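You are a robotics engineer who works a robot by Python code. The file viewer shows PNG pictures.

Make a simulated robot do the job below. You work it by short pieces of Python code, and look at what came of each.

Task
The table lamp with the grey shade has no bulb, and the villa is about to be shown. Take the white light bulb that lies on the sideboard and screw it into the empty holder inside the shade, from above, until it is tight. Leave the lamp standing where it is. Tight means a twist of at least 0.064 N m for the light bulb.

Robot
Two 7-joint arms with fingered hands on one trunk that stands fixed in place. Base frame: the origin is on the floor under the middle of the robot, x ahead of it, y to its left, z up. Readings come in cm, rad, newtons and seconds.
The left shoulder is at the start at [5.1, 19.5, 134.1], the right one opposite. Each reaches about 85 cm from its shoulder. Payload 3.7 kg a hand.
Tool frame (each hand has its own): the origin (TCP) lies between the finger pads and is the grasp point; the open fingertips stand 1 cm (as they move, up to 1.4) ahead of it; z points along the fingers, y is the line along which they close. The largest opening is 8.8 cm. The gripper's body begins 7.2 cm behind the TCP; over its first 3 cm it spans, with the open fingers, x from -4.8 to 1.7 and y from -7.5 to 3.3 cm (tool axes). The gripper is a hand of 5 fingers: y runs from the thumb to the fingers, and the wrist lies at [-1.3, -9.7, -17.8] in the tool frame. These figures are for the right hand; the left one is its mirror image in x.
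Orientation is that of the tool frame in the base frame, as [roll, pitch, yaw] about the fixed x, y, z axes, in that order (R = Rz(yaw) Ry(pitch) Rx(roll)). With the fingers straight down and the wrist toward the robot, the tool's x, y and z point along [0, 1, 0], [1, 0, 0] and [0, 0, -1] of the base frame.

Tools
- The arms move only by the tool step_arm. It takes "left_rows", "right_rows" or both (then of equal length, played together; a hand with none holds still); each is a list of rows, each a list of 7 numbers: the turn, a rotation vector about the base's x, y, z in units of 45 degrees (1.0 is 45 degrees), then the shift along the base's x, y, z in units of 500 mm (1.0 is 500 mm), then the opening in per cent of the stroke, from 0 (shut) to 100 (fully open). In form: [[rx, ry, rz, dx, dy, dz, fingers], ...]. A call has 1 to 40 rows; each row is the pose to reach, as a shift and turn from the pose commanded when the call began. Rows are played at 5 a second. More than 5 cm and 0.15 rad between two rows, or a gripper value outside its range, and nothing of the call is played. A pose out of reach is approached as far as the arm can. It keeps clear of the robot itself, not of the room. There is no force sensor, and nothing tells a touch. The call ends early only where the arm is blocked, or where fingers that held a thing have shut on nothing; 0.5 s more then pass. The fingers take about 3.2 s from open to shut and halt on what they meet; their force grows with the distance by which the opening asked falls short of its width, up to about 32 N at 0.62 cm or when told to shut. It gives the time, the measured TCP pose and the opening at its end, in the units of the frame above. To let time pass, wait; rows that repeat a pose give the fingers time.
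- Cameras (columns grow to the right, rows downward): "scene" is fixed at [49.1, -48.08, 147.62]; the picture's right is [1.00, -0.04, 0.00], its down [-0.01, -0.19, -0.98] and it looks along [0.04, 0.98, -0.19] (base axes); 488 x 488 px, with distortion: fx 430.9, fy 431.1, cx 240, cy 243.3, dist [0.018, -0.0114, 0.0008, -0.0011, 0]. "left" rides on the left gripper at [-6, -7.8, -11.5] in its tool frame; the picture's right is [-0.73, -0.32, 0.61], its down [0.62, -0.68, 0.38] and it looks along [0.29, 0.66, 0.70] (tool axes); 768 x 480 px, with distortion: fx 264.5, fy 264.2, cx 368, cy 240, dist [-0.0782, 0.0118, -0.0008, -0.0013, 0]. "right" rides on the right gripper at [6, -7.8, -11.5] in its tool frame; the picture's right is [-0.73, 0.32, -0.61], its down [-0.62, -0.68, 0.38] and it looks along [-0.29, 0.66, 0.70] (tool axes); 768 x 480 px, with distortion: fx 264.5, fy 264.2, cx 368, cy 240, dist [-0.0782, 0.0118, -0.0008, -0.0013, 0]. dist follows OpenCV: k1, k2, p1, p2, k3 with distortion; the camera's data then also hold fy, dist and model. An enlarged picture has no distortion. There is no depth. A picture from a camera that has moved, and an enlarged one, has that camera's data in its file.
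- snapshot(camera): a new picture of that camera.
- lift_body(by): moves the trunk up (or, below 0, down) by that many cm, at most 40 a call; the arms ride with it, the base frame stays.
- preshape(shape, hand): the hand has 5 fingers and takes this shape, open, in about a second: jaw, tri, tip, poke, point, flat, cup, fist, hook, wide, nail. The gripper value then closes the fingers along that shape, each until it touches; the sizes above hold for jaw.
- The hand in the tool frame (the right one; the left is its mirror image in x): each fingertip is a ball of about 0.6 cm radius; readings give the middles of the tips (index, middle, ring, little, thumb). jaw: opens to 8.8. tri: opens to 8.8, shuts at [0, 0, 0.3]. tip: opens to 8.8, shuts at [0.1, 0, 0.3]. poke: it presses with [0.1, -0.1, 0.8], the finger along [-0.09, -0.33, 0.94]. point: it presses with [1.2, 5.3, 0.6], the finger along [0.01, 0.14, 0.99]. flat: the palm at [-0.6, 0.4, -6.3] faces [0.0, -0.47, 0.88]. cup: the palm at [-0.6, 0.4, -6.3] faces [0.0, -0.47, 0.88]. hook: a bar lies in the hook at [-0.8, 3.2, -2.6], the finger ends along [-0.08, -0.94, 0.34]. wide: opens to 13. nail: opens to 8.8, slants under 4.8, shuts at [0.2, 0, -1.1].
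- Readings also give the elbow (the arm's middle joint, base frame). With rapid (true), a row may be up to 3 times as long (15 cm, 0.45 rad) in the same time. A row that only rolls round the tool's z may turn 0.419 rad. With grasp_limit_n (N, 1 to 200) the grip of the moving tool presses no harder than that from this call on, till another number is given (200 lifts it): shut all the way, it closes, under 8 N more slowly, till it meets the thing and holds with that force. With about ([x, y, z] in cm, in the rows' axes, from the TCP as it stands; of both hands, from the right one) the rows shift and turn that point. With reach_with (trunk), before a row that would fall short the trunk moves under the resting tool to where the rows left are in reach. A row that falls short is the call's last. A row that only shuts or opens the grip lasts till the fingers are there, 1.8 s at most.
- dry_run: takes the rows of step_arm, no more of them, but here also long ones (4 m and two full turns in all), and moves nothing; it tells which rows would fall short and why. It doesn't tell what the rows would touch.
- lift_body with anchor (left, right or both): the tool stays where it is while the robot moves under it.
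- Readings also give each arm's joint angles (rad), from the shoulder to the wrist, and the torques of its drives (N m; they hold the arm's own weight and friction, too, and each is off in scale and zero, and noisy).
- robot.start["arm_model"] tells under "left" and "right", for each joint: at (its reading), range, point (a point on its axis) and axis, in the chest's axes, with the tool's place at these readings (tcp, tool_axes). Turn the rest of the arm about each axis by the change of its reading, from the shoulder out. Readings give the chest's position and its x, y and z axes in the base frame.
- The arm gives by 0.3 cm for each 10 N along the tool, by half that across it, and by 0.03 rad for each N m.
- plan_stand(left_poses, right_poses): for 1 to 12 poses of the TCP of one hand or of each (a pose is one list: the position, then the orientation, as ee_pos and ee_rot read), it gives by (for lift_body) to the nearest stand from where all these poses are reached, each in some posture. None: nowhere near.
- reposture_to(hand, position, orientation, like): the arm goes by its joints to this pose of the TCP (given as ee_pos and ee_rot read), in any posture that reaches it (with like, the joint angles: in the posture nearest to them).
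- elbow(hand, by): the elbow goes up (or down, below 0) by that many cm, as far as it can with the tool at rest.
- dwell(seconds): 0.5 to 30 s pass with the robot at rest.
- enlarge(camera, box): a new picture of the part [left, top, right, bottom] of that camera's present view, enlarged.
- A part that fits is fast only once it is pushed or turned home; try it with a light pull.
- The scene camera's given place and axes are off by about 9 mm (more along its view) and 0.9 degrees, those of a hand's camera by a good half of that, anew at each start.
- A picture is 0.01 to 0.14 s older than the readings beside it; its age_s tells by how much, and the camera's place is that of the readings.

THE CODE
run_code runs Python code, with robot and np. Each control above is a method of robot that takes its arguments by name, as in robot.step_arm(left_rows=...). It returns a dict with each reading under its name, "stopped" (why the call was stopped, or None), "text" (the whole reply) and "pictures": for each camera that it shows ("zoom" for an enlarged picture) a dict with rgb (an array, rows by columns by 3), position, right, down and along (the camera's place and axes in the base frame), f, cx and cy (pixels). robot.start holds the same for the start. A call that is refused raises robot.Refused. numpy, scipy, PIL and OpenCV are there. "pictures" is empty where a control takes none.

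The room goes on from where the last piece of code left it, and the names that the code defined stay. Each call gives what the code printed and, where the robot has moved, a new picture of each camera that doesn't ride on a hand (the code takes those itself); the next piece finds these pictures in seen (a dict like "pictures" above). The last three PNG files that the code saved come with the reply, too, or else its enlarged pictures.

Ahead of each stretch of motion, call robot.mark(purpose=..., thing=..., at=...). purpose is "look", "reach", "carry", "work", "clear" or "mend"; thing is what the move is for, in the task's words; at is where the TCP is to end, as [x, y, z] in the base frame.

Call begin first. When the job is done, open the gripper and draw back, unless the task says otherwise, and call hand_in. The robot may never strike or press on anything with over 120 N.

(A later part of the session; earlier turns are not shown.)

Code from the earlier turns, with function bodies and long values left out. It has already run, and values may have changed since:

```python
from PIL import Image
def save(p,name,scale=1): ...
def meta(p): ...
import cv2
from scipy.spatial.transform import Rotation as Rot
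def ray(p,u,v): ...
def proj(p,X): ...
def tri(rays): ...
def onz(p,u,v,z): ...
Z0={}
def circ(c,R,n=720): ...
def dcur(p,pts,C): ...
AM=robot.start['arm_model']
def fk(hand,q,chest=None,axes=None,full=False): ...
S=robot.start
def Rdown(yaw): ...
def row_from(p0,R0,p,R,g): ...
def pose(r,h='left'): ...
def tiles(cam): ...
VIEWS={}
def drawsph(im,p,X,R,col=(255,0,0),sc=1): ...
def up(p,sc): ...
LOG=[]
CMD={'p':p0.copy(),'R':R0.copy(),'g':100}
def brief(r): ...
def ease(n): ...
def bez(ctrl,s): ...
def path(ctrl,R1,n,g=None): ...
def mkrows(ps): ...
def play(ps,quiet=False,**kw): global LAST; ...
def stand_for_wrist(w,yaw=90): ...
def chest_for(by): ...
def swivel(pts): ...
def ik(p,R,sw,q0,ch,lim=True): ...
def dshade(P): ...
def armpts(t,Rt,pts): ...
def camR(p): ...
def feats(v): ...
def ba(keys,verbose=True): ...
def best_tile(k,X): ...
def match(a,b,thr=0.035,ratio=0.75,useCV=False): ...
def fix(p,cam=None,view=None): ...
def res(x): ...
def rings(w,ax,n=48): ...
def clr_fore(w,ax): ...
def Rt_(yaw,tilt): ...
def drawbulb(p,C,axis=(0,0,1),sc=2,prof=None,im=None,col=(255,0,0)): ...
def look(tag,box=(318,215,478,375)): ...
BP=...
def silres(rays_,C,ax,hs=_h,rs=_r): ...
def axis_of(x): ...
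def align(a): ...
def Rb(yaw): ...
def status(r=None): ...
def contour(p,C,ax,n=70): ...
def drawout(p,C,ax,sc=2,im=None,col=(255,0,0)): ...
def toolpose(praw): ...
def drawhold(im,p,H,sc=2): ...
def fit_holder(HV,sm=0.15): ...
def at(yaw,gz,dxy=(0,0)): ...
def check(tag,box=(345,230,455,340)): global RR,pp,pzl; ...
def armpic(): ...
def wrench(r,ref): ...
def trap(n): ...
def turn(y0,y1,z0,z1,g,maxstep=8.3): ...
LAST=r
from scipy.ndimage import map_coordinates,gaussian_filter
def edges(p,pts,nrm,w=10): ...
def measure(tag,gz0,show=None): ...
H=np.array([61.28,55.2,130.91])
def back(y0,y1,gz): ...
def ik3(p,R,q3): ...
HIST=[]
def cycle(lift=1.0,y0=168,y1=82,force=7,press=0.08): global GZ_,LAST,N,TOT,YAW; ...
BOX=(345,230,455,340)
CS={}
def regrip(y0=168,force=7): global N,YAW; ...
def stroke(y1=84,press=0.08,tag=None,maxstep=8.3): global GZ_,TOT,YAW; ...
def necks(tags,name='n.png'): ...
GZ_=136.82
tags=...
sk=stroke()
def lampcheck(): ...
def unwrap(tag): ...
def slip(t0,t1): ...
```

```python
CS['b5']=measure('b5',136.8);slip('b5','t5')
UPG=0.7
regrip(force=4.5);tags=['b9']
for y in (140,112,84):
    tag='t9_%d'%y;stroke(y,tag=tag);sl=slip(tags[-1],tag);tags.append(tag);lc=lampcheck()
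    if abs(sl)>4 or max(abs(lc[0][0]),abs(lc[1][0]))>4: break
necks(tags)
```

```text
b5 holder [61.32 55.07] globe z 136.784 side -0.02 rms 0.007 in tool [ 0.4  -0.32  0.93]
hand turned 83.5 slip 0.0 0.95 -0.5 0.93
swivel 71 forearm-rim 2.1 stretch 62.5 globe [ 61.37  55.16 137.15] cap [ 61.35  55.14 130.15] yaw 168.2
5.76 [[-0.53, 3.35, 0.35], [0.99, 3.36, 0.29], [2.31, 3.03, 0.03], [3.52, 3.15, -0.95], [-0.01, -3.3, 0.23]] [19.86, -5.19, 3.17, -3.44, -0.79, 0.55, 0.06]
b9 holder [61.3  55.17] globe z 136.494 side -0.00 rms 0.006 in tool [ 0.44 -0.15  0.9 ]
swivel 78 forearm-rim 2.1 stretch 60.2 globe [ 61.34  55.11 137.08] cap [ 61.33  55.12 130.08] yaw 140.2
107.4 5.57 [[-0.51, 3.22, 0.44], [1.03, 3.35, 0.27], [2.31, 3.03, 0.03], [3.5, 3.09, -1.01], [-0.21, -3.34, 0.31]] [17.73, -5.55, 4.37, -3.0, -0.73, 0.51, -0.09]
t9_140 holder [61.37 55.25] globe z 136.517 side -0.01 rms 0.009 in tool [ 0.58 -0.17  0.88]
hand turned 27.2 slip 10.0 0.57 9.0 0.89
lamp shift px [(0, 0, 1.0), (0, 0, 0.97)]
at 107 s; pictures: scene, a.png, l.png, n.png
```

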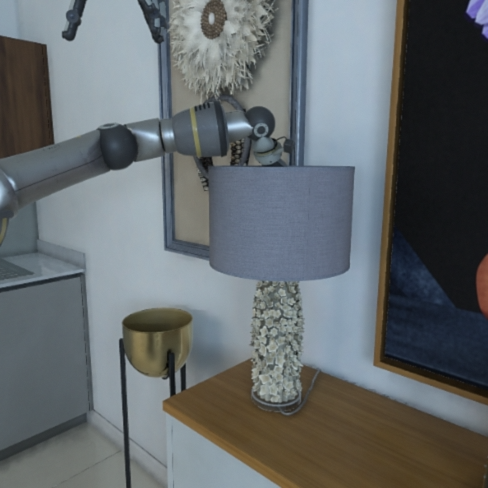

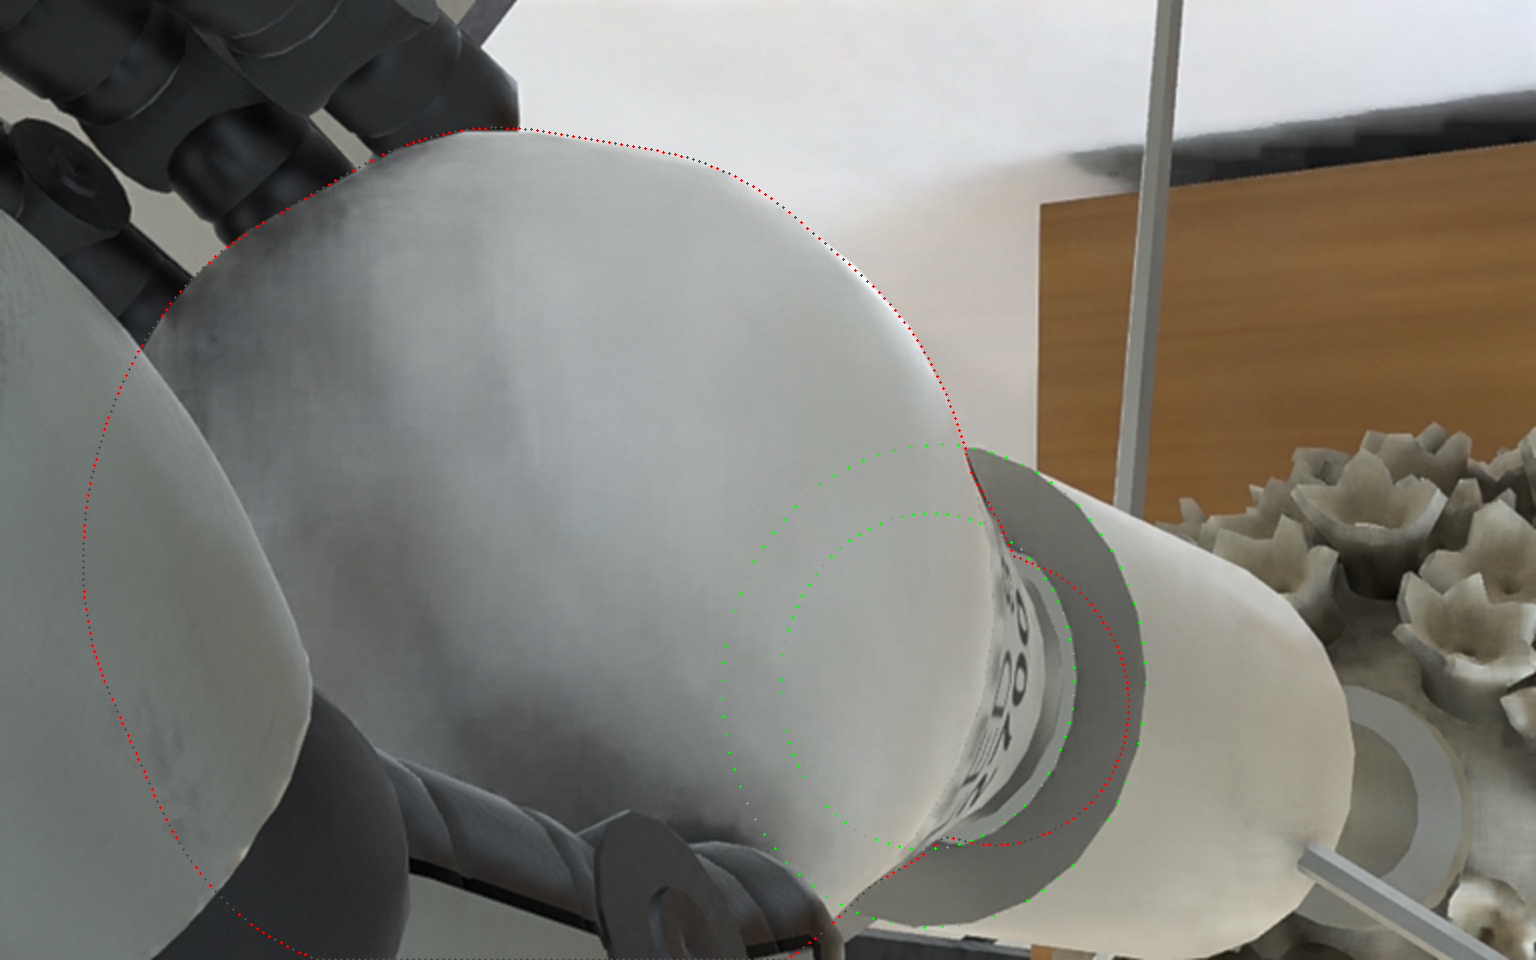

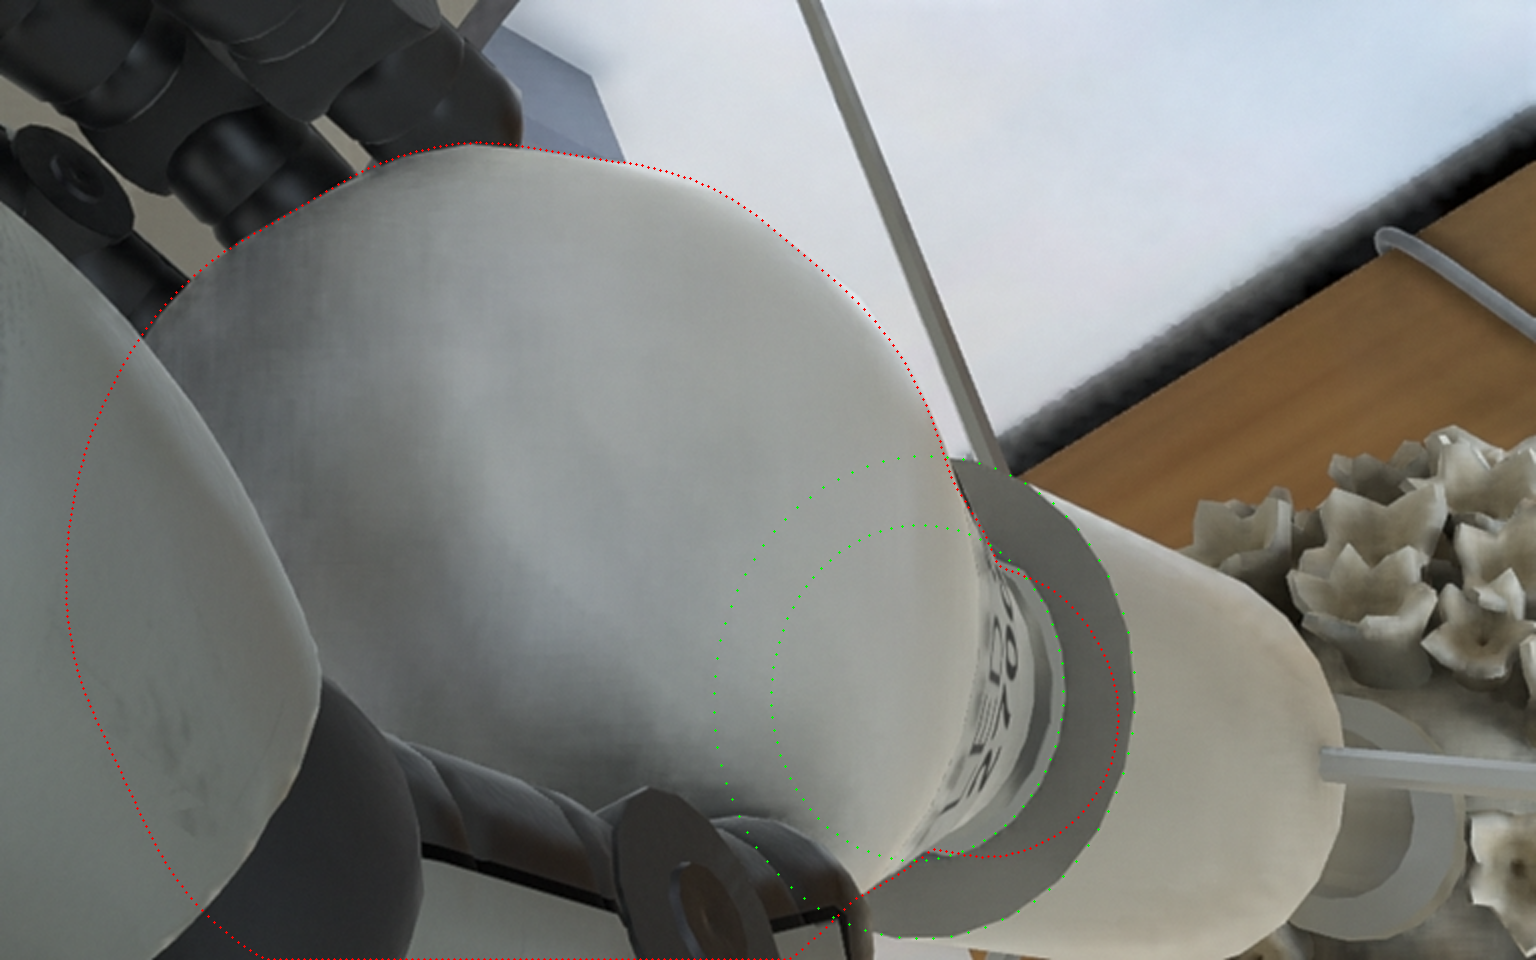

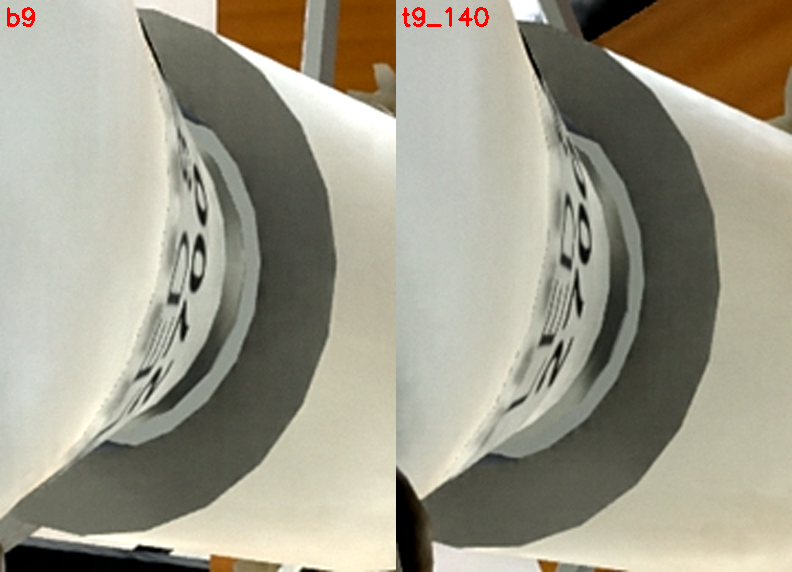

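```python
robot.mark(purpose='work',thing='white light bulb',at=at(124,GZ_+UPG-0.1)[0].tolist())
tag='t9_124';stroke(124,tag=tag,maxstep=5);sl=slip(tags[-1],tag);tags.append(tag);lc=lampcheck();necks(tags)
for l in LOG[10:]: print(round(np.degrees(l['left_ee_rot'][2])),l['left_gripper_width'],l['left_joint torques'])
Image.fromarray(cv2.resize(np.clip((np.vstack([unwrap(t_)[0] for t_ in tags])-40)*2,0,255).astype(np.uint8),None,fx=4,fy=4,interpolation=cv2.INTER_CUBIC)).save('u.png')
```

```text
swivel 82 forearm-rim 2.0 stretch 59.8 globe [ 61.32  55.15 137.23] cap [ 61.29  55.15 130.23] yaw 124.4
108.7 5.5 [[-0.51, 3.22, 0.44], [0.88, 3.41, 0.41], [2.31, 3.03, 0.03], [3.5, 3.09, -1.01], [-0.39, -3.22, 0.36]] [16.5, -5.36, 4.5, -2.69, -0.68, 0.41, -0.18]
t9_124 holder [61.21 55.14] globe z 136.533 side -0.00 rms 0.007 in tool [ 0.71 -0.11  0.9 ]
hand turned 15.3 slip 7.0 0.76 6.5 0.96
lamp shift px [(0, 0, 1.0), (0, 0, 0.9)]
82 5.26 [15.57, -7.94, 4.51, -0.52, 0.52, 0.7, 0.04]
82 7.77 [17.73, -6.07, 4.58, -0.97, 0.26, 0.64, 0.04]
168 5.3 [20.19, -7.07, 3.96, -2.62, -0.17, 0.29, 0.01]
82 5.24 [17.28, -6.81, 4.54, -0.56, 0.22, 0.66, 0.09]
168 7.75 [19.39, -6.36, 3.32, -2.57, -0.29, 0.47, 0.02]
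168 5.2 [19.56, -6.45, 3.02, -4.0, -0.36, 0.44, 0.06]
82 5.4 [16.19, -7.74, 4.13, -0.69, 0.28, 0.8, 0.08]
168 7.98 [19.99, -5.78, 3.35, -2.46, -0.38, 0.39, 0.01]
168 5.49 [19.91, -6.44, 3.25, -3.96, -0.26, 0.44, 0.03]
82 5.49 [17.23, -7.35, 4.3, -0.23, 0.36, 0.5, 0.11]
128 7.76 [16.84, -8.54, 4.96, -2.34, -0.26, 0.51, 0.07]
168 5.33 [19.15, -6.99, 3.89, -2.83, -0.13, 0.21, 0.0]
84 5.45 [16.1, -6.37, 4.05, -0.54, 0.2, 0.48, 0.01]
168 5.0 [19.33, -5.82, 3.7, -2.37, -0.23, 0.32, 0.07]
84 5.0 [15.49, -8.39, 4.47, -0.15, 0.7, 0.28, 0.13]
168 5.21 [19.62, -6.26, 3.38, -3.0, -0.35, 0.24, -0.01]
84 5.11 [15.55, -7.48, 4.42, -0.77, 0.29, 0.72, 0.0]
168 5.05 [19.16, -5.82, 3.27, -2.8, -0.32, 0.25, 0.01]
84 4.94 [16.56, -7.17, 3.9, -0.56, 0.13, 0.61, 0.06]
168 5.76 [19.86, -5.19, 3.17, -3.44, -0.79, 0.55, 0.06]
140 5.57 [17.73, -5.55, 4.37, -3.0, -0.73, 0.51, -0.09]
124 5.5 [16.5, -5.36, 4.5, -2.69, -0.68, 0.41, -0.18]
at 109 s; pictures: scene, l.png, n.png, u.png
```

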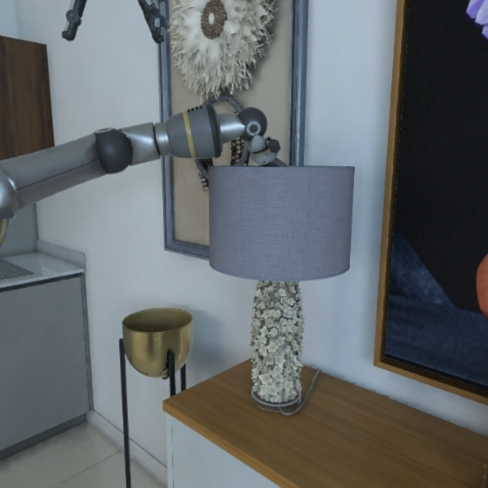

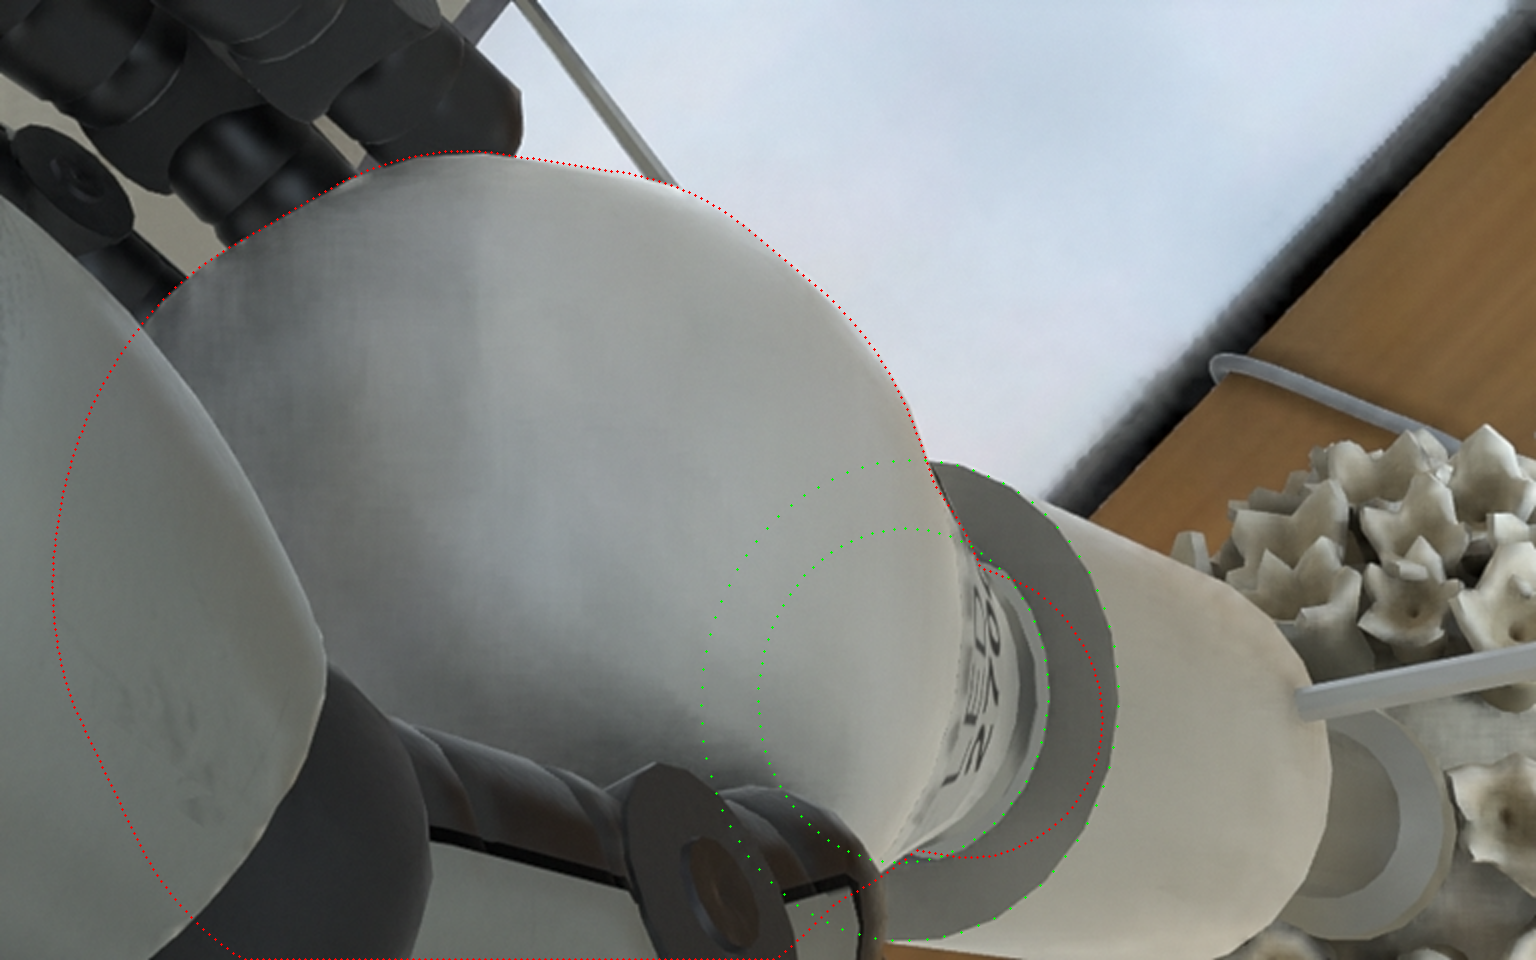

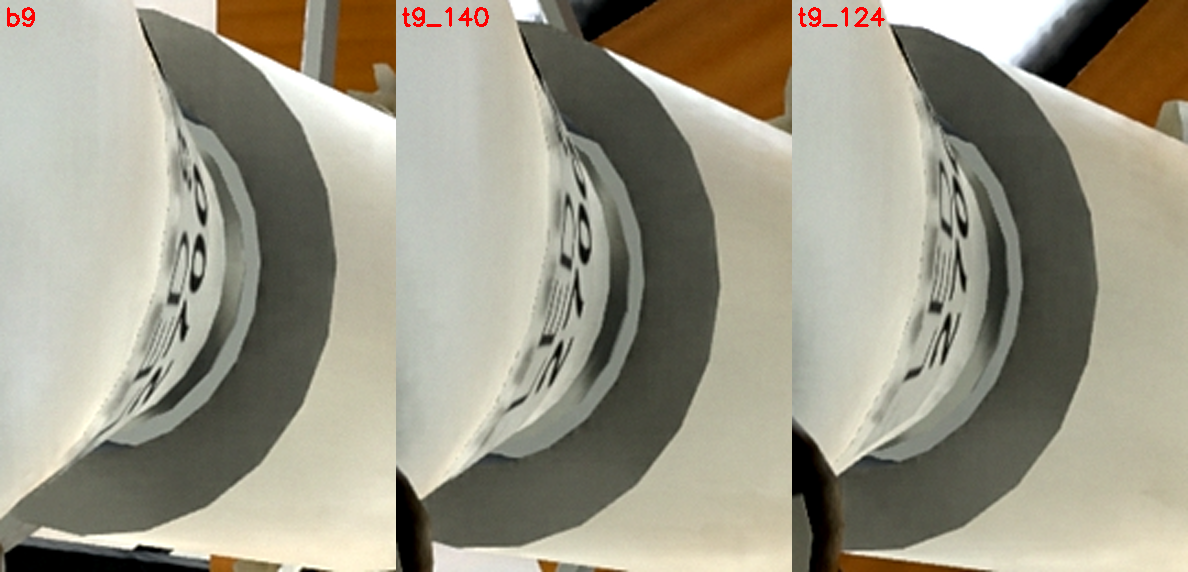

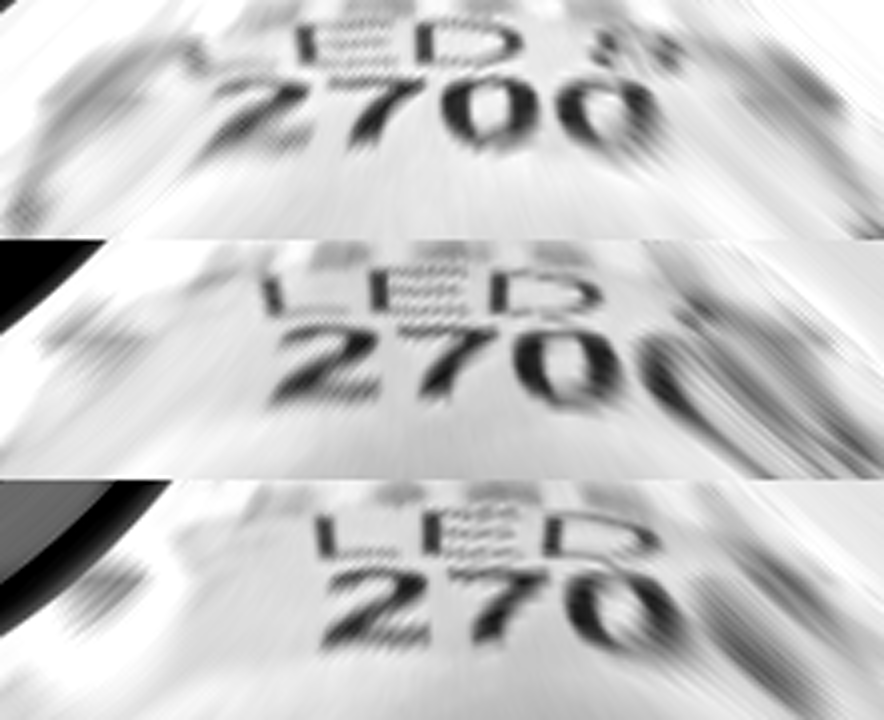

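```python
robot.mark(purpose='work',thing='white light bulb',at=at(108,GZ_+UPG-0.1)[0].tolist())
tag='t9_108';stroke(108,tag=tag,maxstep=5);sl=slip(tags[-1],tag);tags.append(tag);lc=lampcheck();necks(tags)
Image.fromarray(cv2.resize(np.clip((np.vstack([unwrap(t_)[0] for t_ in tags])-40)*2,0,255).astype(np.uint8),None,fx=4,fy=4,interpolation=cv2.INTER_CUBIC)).save('u.png')
```

```text
swivel 85 forearm-rim 1.8 stretch 60.1 globe [ 61.33  55.06 137.27] cap [ 61.34  55.06 130.27] yaw 108.5
110.0 5.2 [[-0.51, 3.22, 0.44], [0.88, 3.3, 0.36], [2.31, 3.03, 0.03], [3.5, 3.09, -1.01], [-0.26, -3.08, 0.32]] [16.07, -5.96, 4.87, -2.68, -0.58, 0.73, -0.13]
t9_108 holder [61.3  55.18] globe z 136.448 side -0.03 rms 0.021 in tool [ 0.64 -0.26  0.97]
hand turned 16.1 slip 10.0 0.2 11.5 0.28
lamp shift px [(-1, -2, 0.98), (-2, -3, 0.88)]
at 110 s; pictures: scene, l.png, n.png, u.png
```

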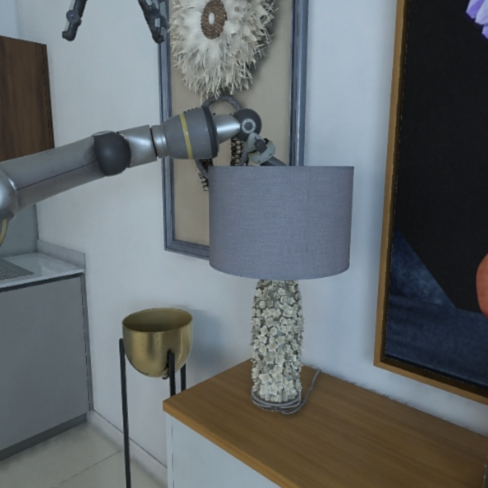

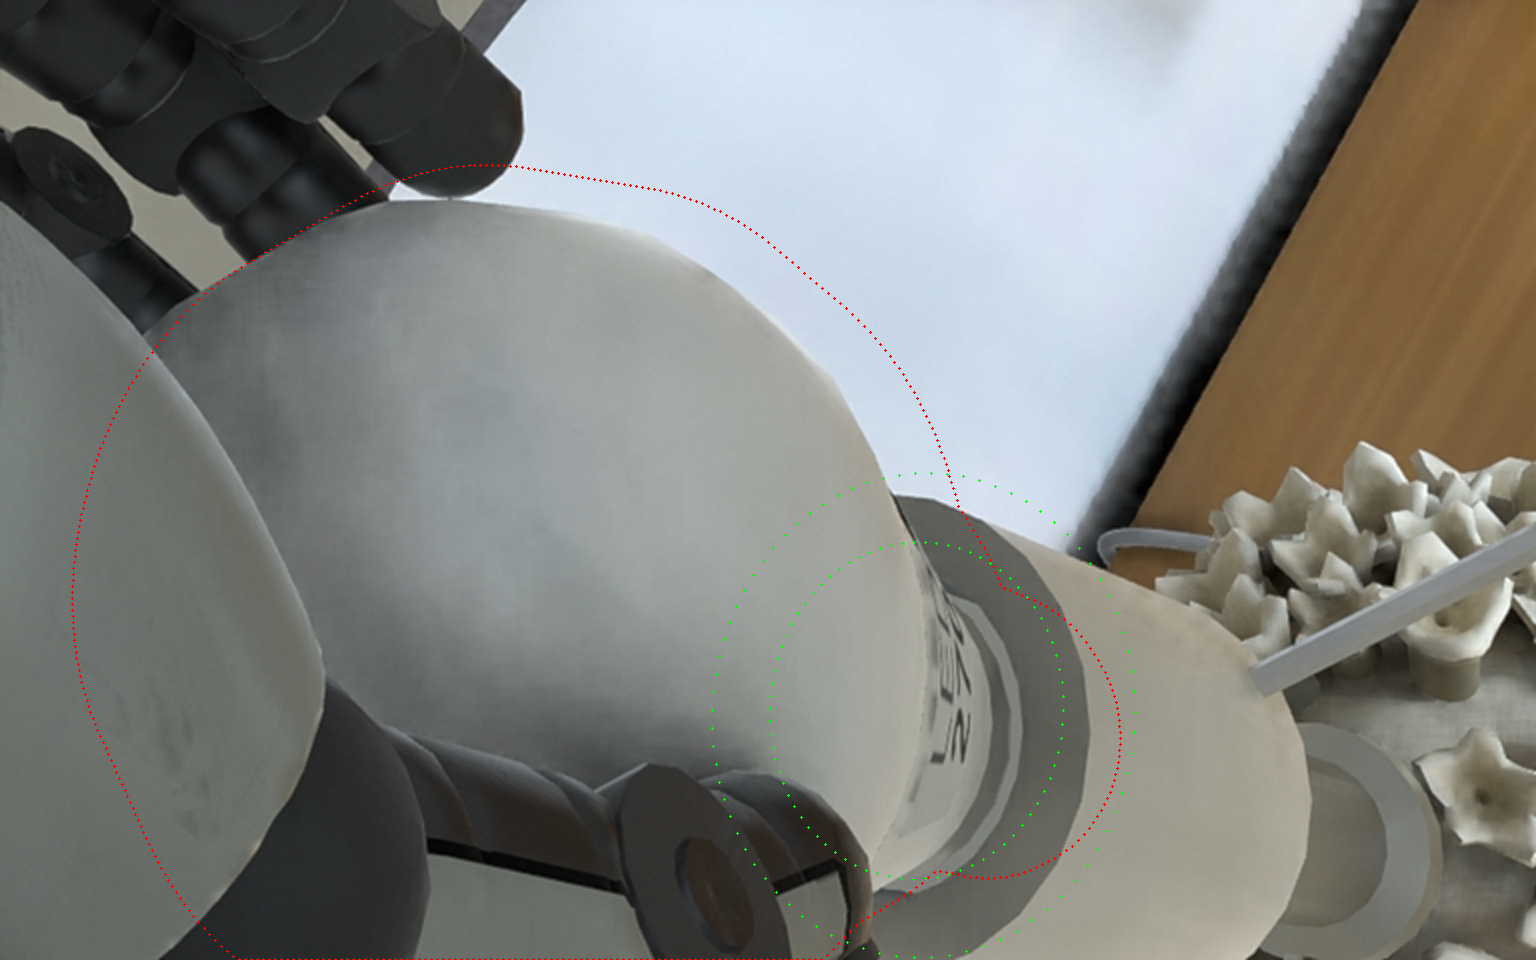

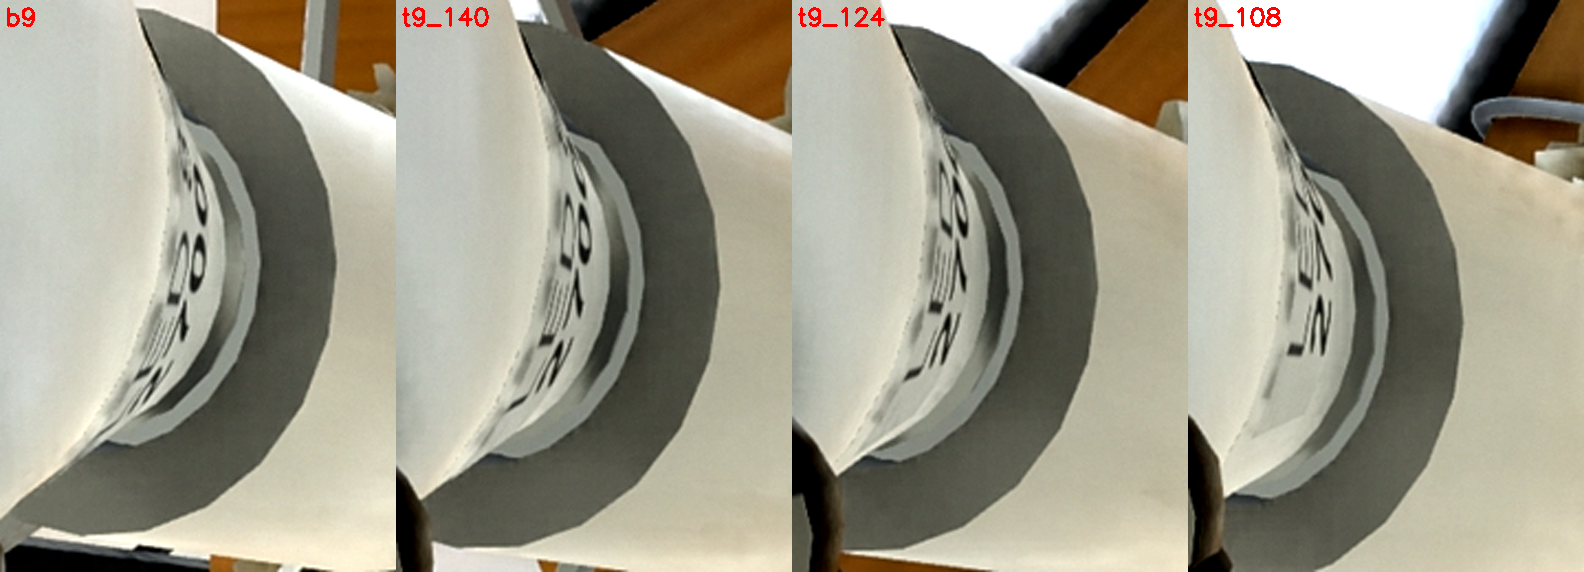

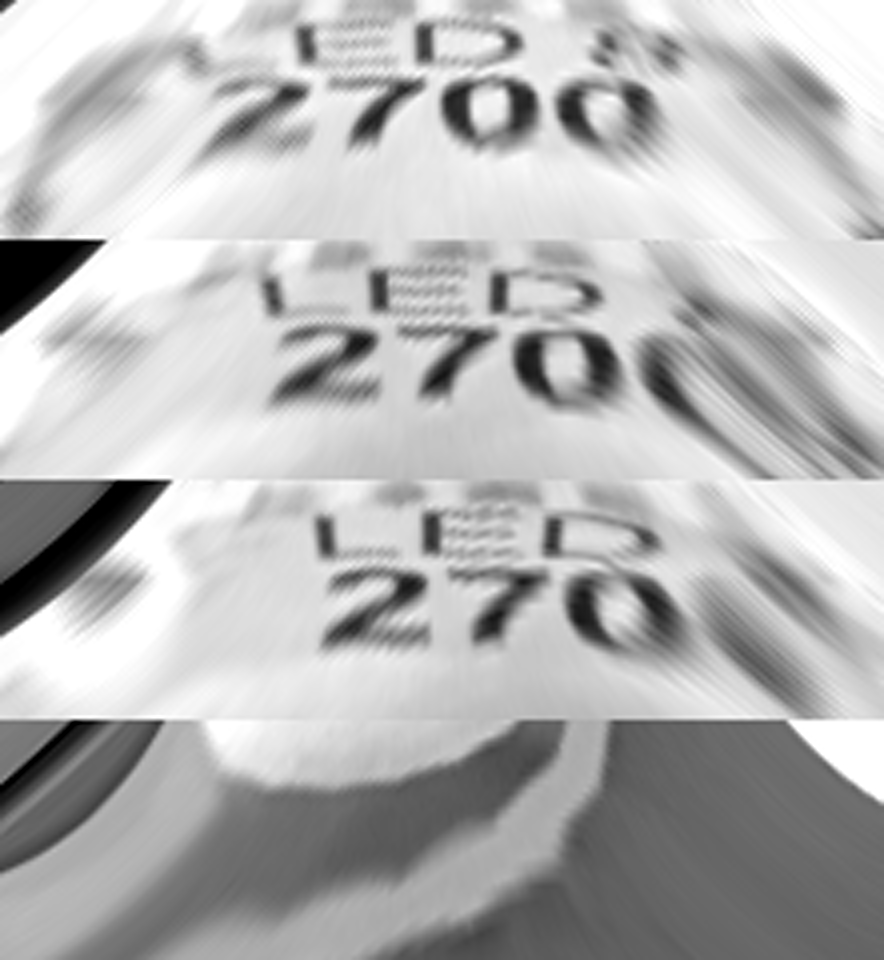

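```python
def joints(r):
    ch=np.array(r['chest position']);A=np.array(r['chest axes']).T;q=r['left_joint angles'];m=AM['left'];R=np.eye(3);t=np.zeros(3);P=[];AX=[]
    for i in range(7):
        p=np.array(m['point'][i]);a=np.array(m['axis'][i]);a=a/np.linalg.norm(a);P.append(A@(R@p+t)+ch);AX.append(A@R@a)
        Ri=Rot.from_rotvec(a*(q[i]-m['at'][i])).as_matrix();t=R@(p-Ri@p)+t;R=R@Ri
    return np.array(P)/100,np.array(AX),(A@(R@np.array(m['tcp'])+t)+ch)/100,A@R@np.array(m['tool_axes']).T
def design(r):
    P,AX,t,Rt=joints(r);D=np.zeros((3,6))
    for j in range(3):
        for k in range(3): D[j,k]=AX[4+j]@np.cross(Rt[:,k],[0,0,9.81])
        D[j,3+j]=1
    return D
free=[S,VIEWS['L1']['read'],VIEWS['L2']['read'],Z0['c1'][1],Z0['o1'][1]]+LOG[:9]+[l for l in LOG[9:] if l['left_gripper_width']>7]
D=np.vstack([design(r) for r in free]);y=np.concatenate([r['left_joint torques'][4:] for r in free])
co=np.linalg.lstsq(np.vstack([D,np.diag([0,0,0,.5,.5,.5])]),np.r_[y,np.zeros(6)],rcond=None)[0];rs_=(y-D@co).reshape(-1,3);print(co.round(3).tolist(),'res sd',rs_.std(0));print(rs_.T)
def twist(r,bt):
    P,AX,t,Rt=joints(r);c=t+Rt@np.array(bt)/100;dt=np.array(r['left_joint torques'][4:])-design(r)@co
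    J=np.array([np.r_[np.cross(AX[i],c-P[i])@Rt,AX[i]@[0,0,-1]] for i in (4,5,6)])   # wrench of hand on bulb: F in tool axes, clockwise twist
    W=1/rs_.std(0);A=np.vstack([J*W[:,None],np.diag([1/5,1/3,1/2,1/1.])]);x=np.linalg.lstsq(A,np.r_[dt*W,np.zeros(4)],rcond=None)[0]
    print('dtau',dt,'F',x[:3],'twist %.3f +- %.3f'%(x[3],np.sqrt(np.linalg.inv(A.T@A)[3,3])))
for k in ['t5','t6','t7','b8','t8','b9']: print(k,end=' ');twist(Z0[k][1],[0.44,-0.25,0.95])
twist(Z0['t9_140'][1],[0.58,-0.17,0.9]);twist(Z0['t9_124'][1],[0.71,-0.11,0.9]);twist(Z0['t9_108'][1],[1.15,-0.2,0.9])
Hs=H.copy();H=H+[-0.25,0.4,0];CS['t9_108']=measure('t9_108',136.5,'l.png');H=Hs;slip('t9_124','t9_108')
```

```text
[-0.005, 0.05, 0.048, 0.044, 0.211, 0.01] res sd [0.05 0.05 0.03]
[[ 0.02  0.08 -0.05  0.08  0.04 -0.07 -0.   -0.02  0.05 -0.06 -0.03  0.   -0.01 -0.02 -0.    0.08 -0.   -0.07]
 [ 0.02  0.08  0.06 -0.11 -0.04  0.01 -0.03  0.    0.04  0.09 -0.01 -0.07  0.04  0.02  0.01  0.05 -0.03 -0.1 ]
 [ 0.02  0.   -0.03 -0.04 -0.04  0.05  0.03  0.01  0.05  0.03 -0.02 -0.01 -0.05 -0.02  0.   -0.02 -0.03  0.03]]
t5 dtau [-0.05 -0.15 -0.03] F [-0.02 -0.75  0.17] twist 0.028 +- 0.037
t6 dtau [ 0.46 -0.36  0.09] F [-2.66 -0.73  0.14] twist 0.003 +- 0.037
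t7 dtau [ 0.05  0.08 -0.04] F [-0.01  0.48 -0.11] twist 0.052 +- 0.037
b8 dtau [ 0.06 -0.15 -0.03] F [ 0.58 -0.55  0.13] twist 0.003 +- 0.035
t8 dtau [-0.11 -0.03  0.02] F [ 0.38 -0.34  0.08] twist -0.046 +- 0.037
b9 dtau [-0.41  0.15  0.02] F [ 0.01  2.08 -0.47] twist -0.008 +- 0.035
dtau [-0.45 -0.03 -0.13] F [ 1.75  1.44 -0.32] twist 0.090 +- 0.036
dtau [-0.51 -0.21 -0.22] F [ 2.84  0.3  -0.06] twist 0.143 +- 0.036
dtau [-0.56  0.05 -0.17] F [ 2.74  0.76 -0.17] twist 0.084 +- 0.037
t9_108 holder [61.22 55.59] globe z 136.525 side -0.05 rms 0.008 in tool [ 1.07 -0.22  0.9 ]
hand turned 14.6 slip -3.0 0.37 13.0 0.84
at 110 s; pictures: l.png
```

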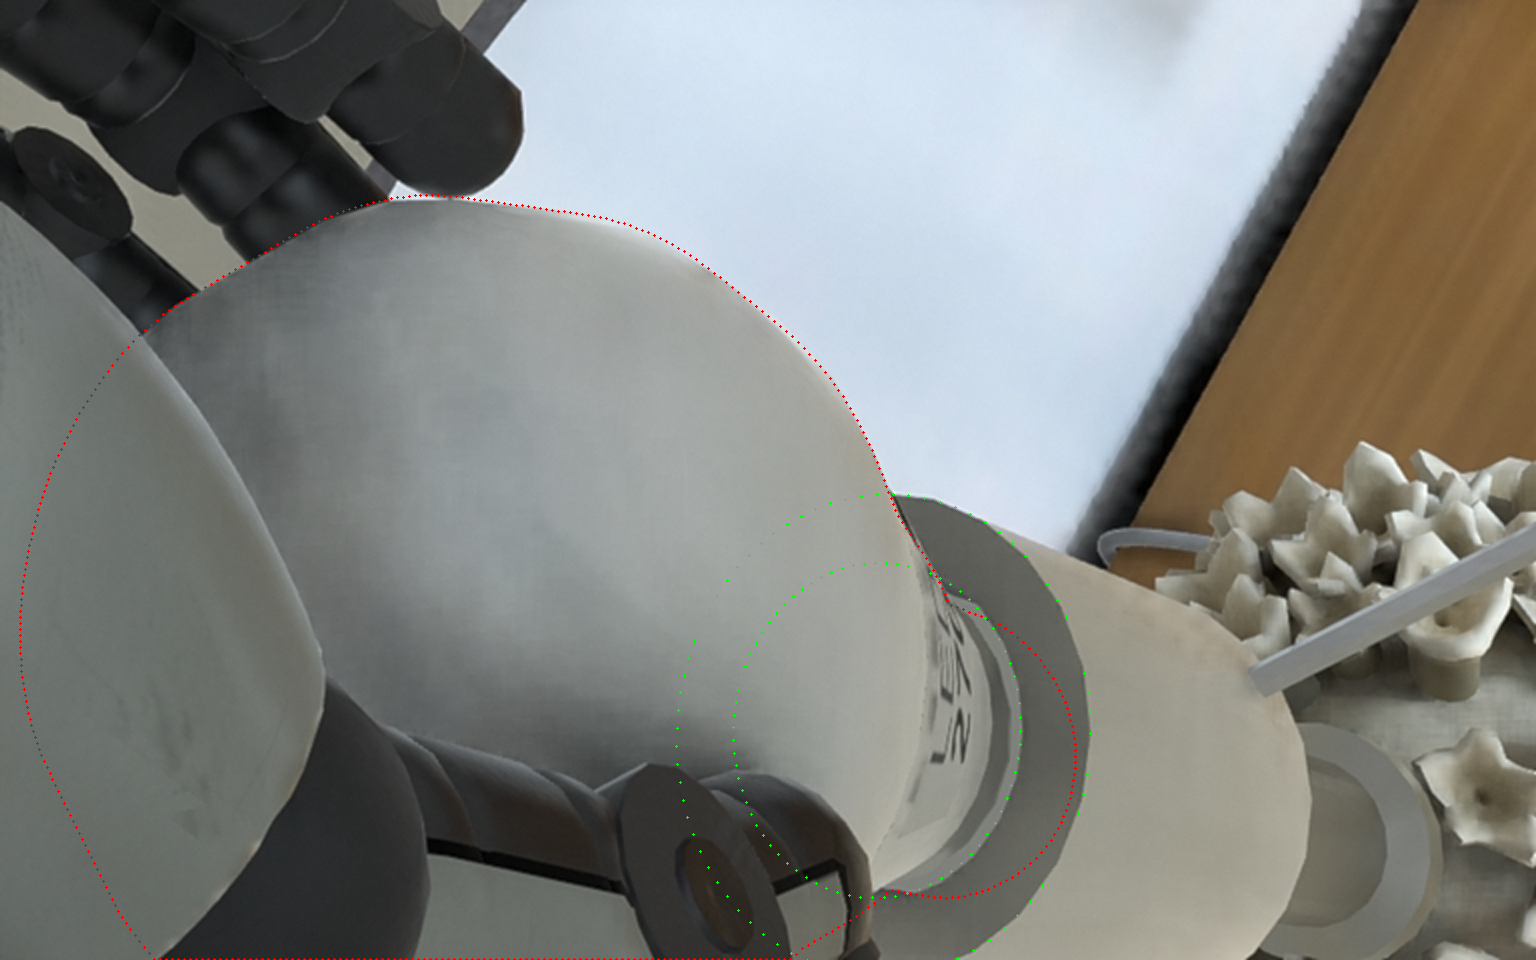

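```python
robot.mark(purpose='work',thing='white light bulb',at=at(112,136.8)[0].tolist())
GZ_=136.5;sh=CMD['R']@[-0.45,0,0];pA=CMD['p']+sh;RAh=CMD['R']
BT=np.array([0.15,-0.27,0.22]);UPG=0.3
ps=turn(108,140,GZ_+UPG,GZ_+UPG,88);d0=pA-at(108,GZ_+UPG)[0];n=len(ps)
ps=[(p+d0*max(0,1-(i+1)/(n-2)),R,g_) for i,(p,R,g_) in enumerate(ps)]
for i,g_ in zip((-2,-1),(83,77)): ps[i]=(ps[i][0],ps[i][1],g_)
r=play([(CMD['p']+sh/2,RAh,0),(pA,RAh,0),(pA,RAh,88)]+ps,quiet=True);status();lampcheck()
look('o10',BOX);CS['o10']=measure('o10',GZ_);slip('t9_140','o10');twist(r,[0.15,-0.27,0.5])
r=play([(CMD['p'],CMD['R'],0)],quiet=True,grasp_limit_n=7.9);YAW=140;N=10;print(r['left_gripper_width'],r['left_fingertips'])
look('b10',BOX);CS['b10']=measure('b10',GZ_);slip('o10','b10');twist(r,[0.15,-0.27,0.5]);lampcheck()
stroke(118,tag='t10_118',maxstep=5,press=0.03);slip('b10','t10_118');twist(LAST,[0.3,-0.27,0.5]);lampcheck()
tags=['o10','b10','t10_118'];necks(tags)
Image.fromarray(cv2.resize(np.clip((np.vstack([unwrap(t_)[0] for t_ in ['t9_140']+tags])-40)*2,0,255).astype(np.uint8),None,fx=4,fy=4,interpolation=cv2.INTER_CUBIC)).save('u.png')
```

```text
swivel 77 forearm-rim 2.0 stretch 60.1 globe [ 61.16  55.27 136.84] cap [ 61.15  55.24 129.84] yaw 139.8
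lamp shift px [(-1, 0, 0.98), (-1, 0, 0.96)]
o10 holder [61.29 55.1 ] globe z 136.461 side -0.02 rms 0.010 in tool [ 0.14 -0.4   0.52]
hand turned 1.5 slip -12.0 0.74 -11.5 0.74
dtau [ 0.05  0.11 -0.03] F [-0.44  0.14 -0.04] twist 0.054 +- 0.036
6.63 [[-0.48, 4.12, 0.45], [0.83, 3.12, 0.28], [2.37, 3.34, -0.04], [3.63, 3.54, -0.98], [-0.03, -3.46, 0.31]]
b10 holder [61.18 55.28] globe z 136.484 side -0.01 rms 0.009 in tool [ 0.2  -0.3   0.55]
hand turned -0.3 slip -0.5 0.97 -0.5 0.96
dtau [-0.18  0.    0.05] F [ 0.44  0.74 -0.16] twist -0.073 +- 0.036
lamp shift px [(-1, 0, 0.98), (-1, 0, 0.96)]
swivel 83 forearm-rim 1.6 stretch 59.9 globe [ 61.41  55.12 136.85] cap [ 61.39  55.13 129.85] yaw 118.6
116.5 6.66 [[-0.5, 3.82, 0.5], [1.04, 3.06, 0.4], [2.37, 3.34, -0.04], [3.54, 3.36, -0.93], [-0.35, -3.55, 0.39]] [16.0, -6.28, 4.56, -2.08, -0.47, 0.52, -0.25]
t10_118 holder [61.3  55.17] globe z 136.497 side -0.01 rms 0.010 in tool [ 0.31 -0.32  0.64]
hand turned 20.9 slip -1.5 0.48 14.0 0.86
dtau [-0.36 -0.13 -0.29] F [ 2.21 -0.05  0.03] twist 0.256 +- 0.037
lamp shift px [(-1, 0, 0.98), (-1, 0, 0.94)]
at 116 s; pictures: scene, l.png, n.png, u.png
```

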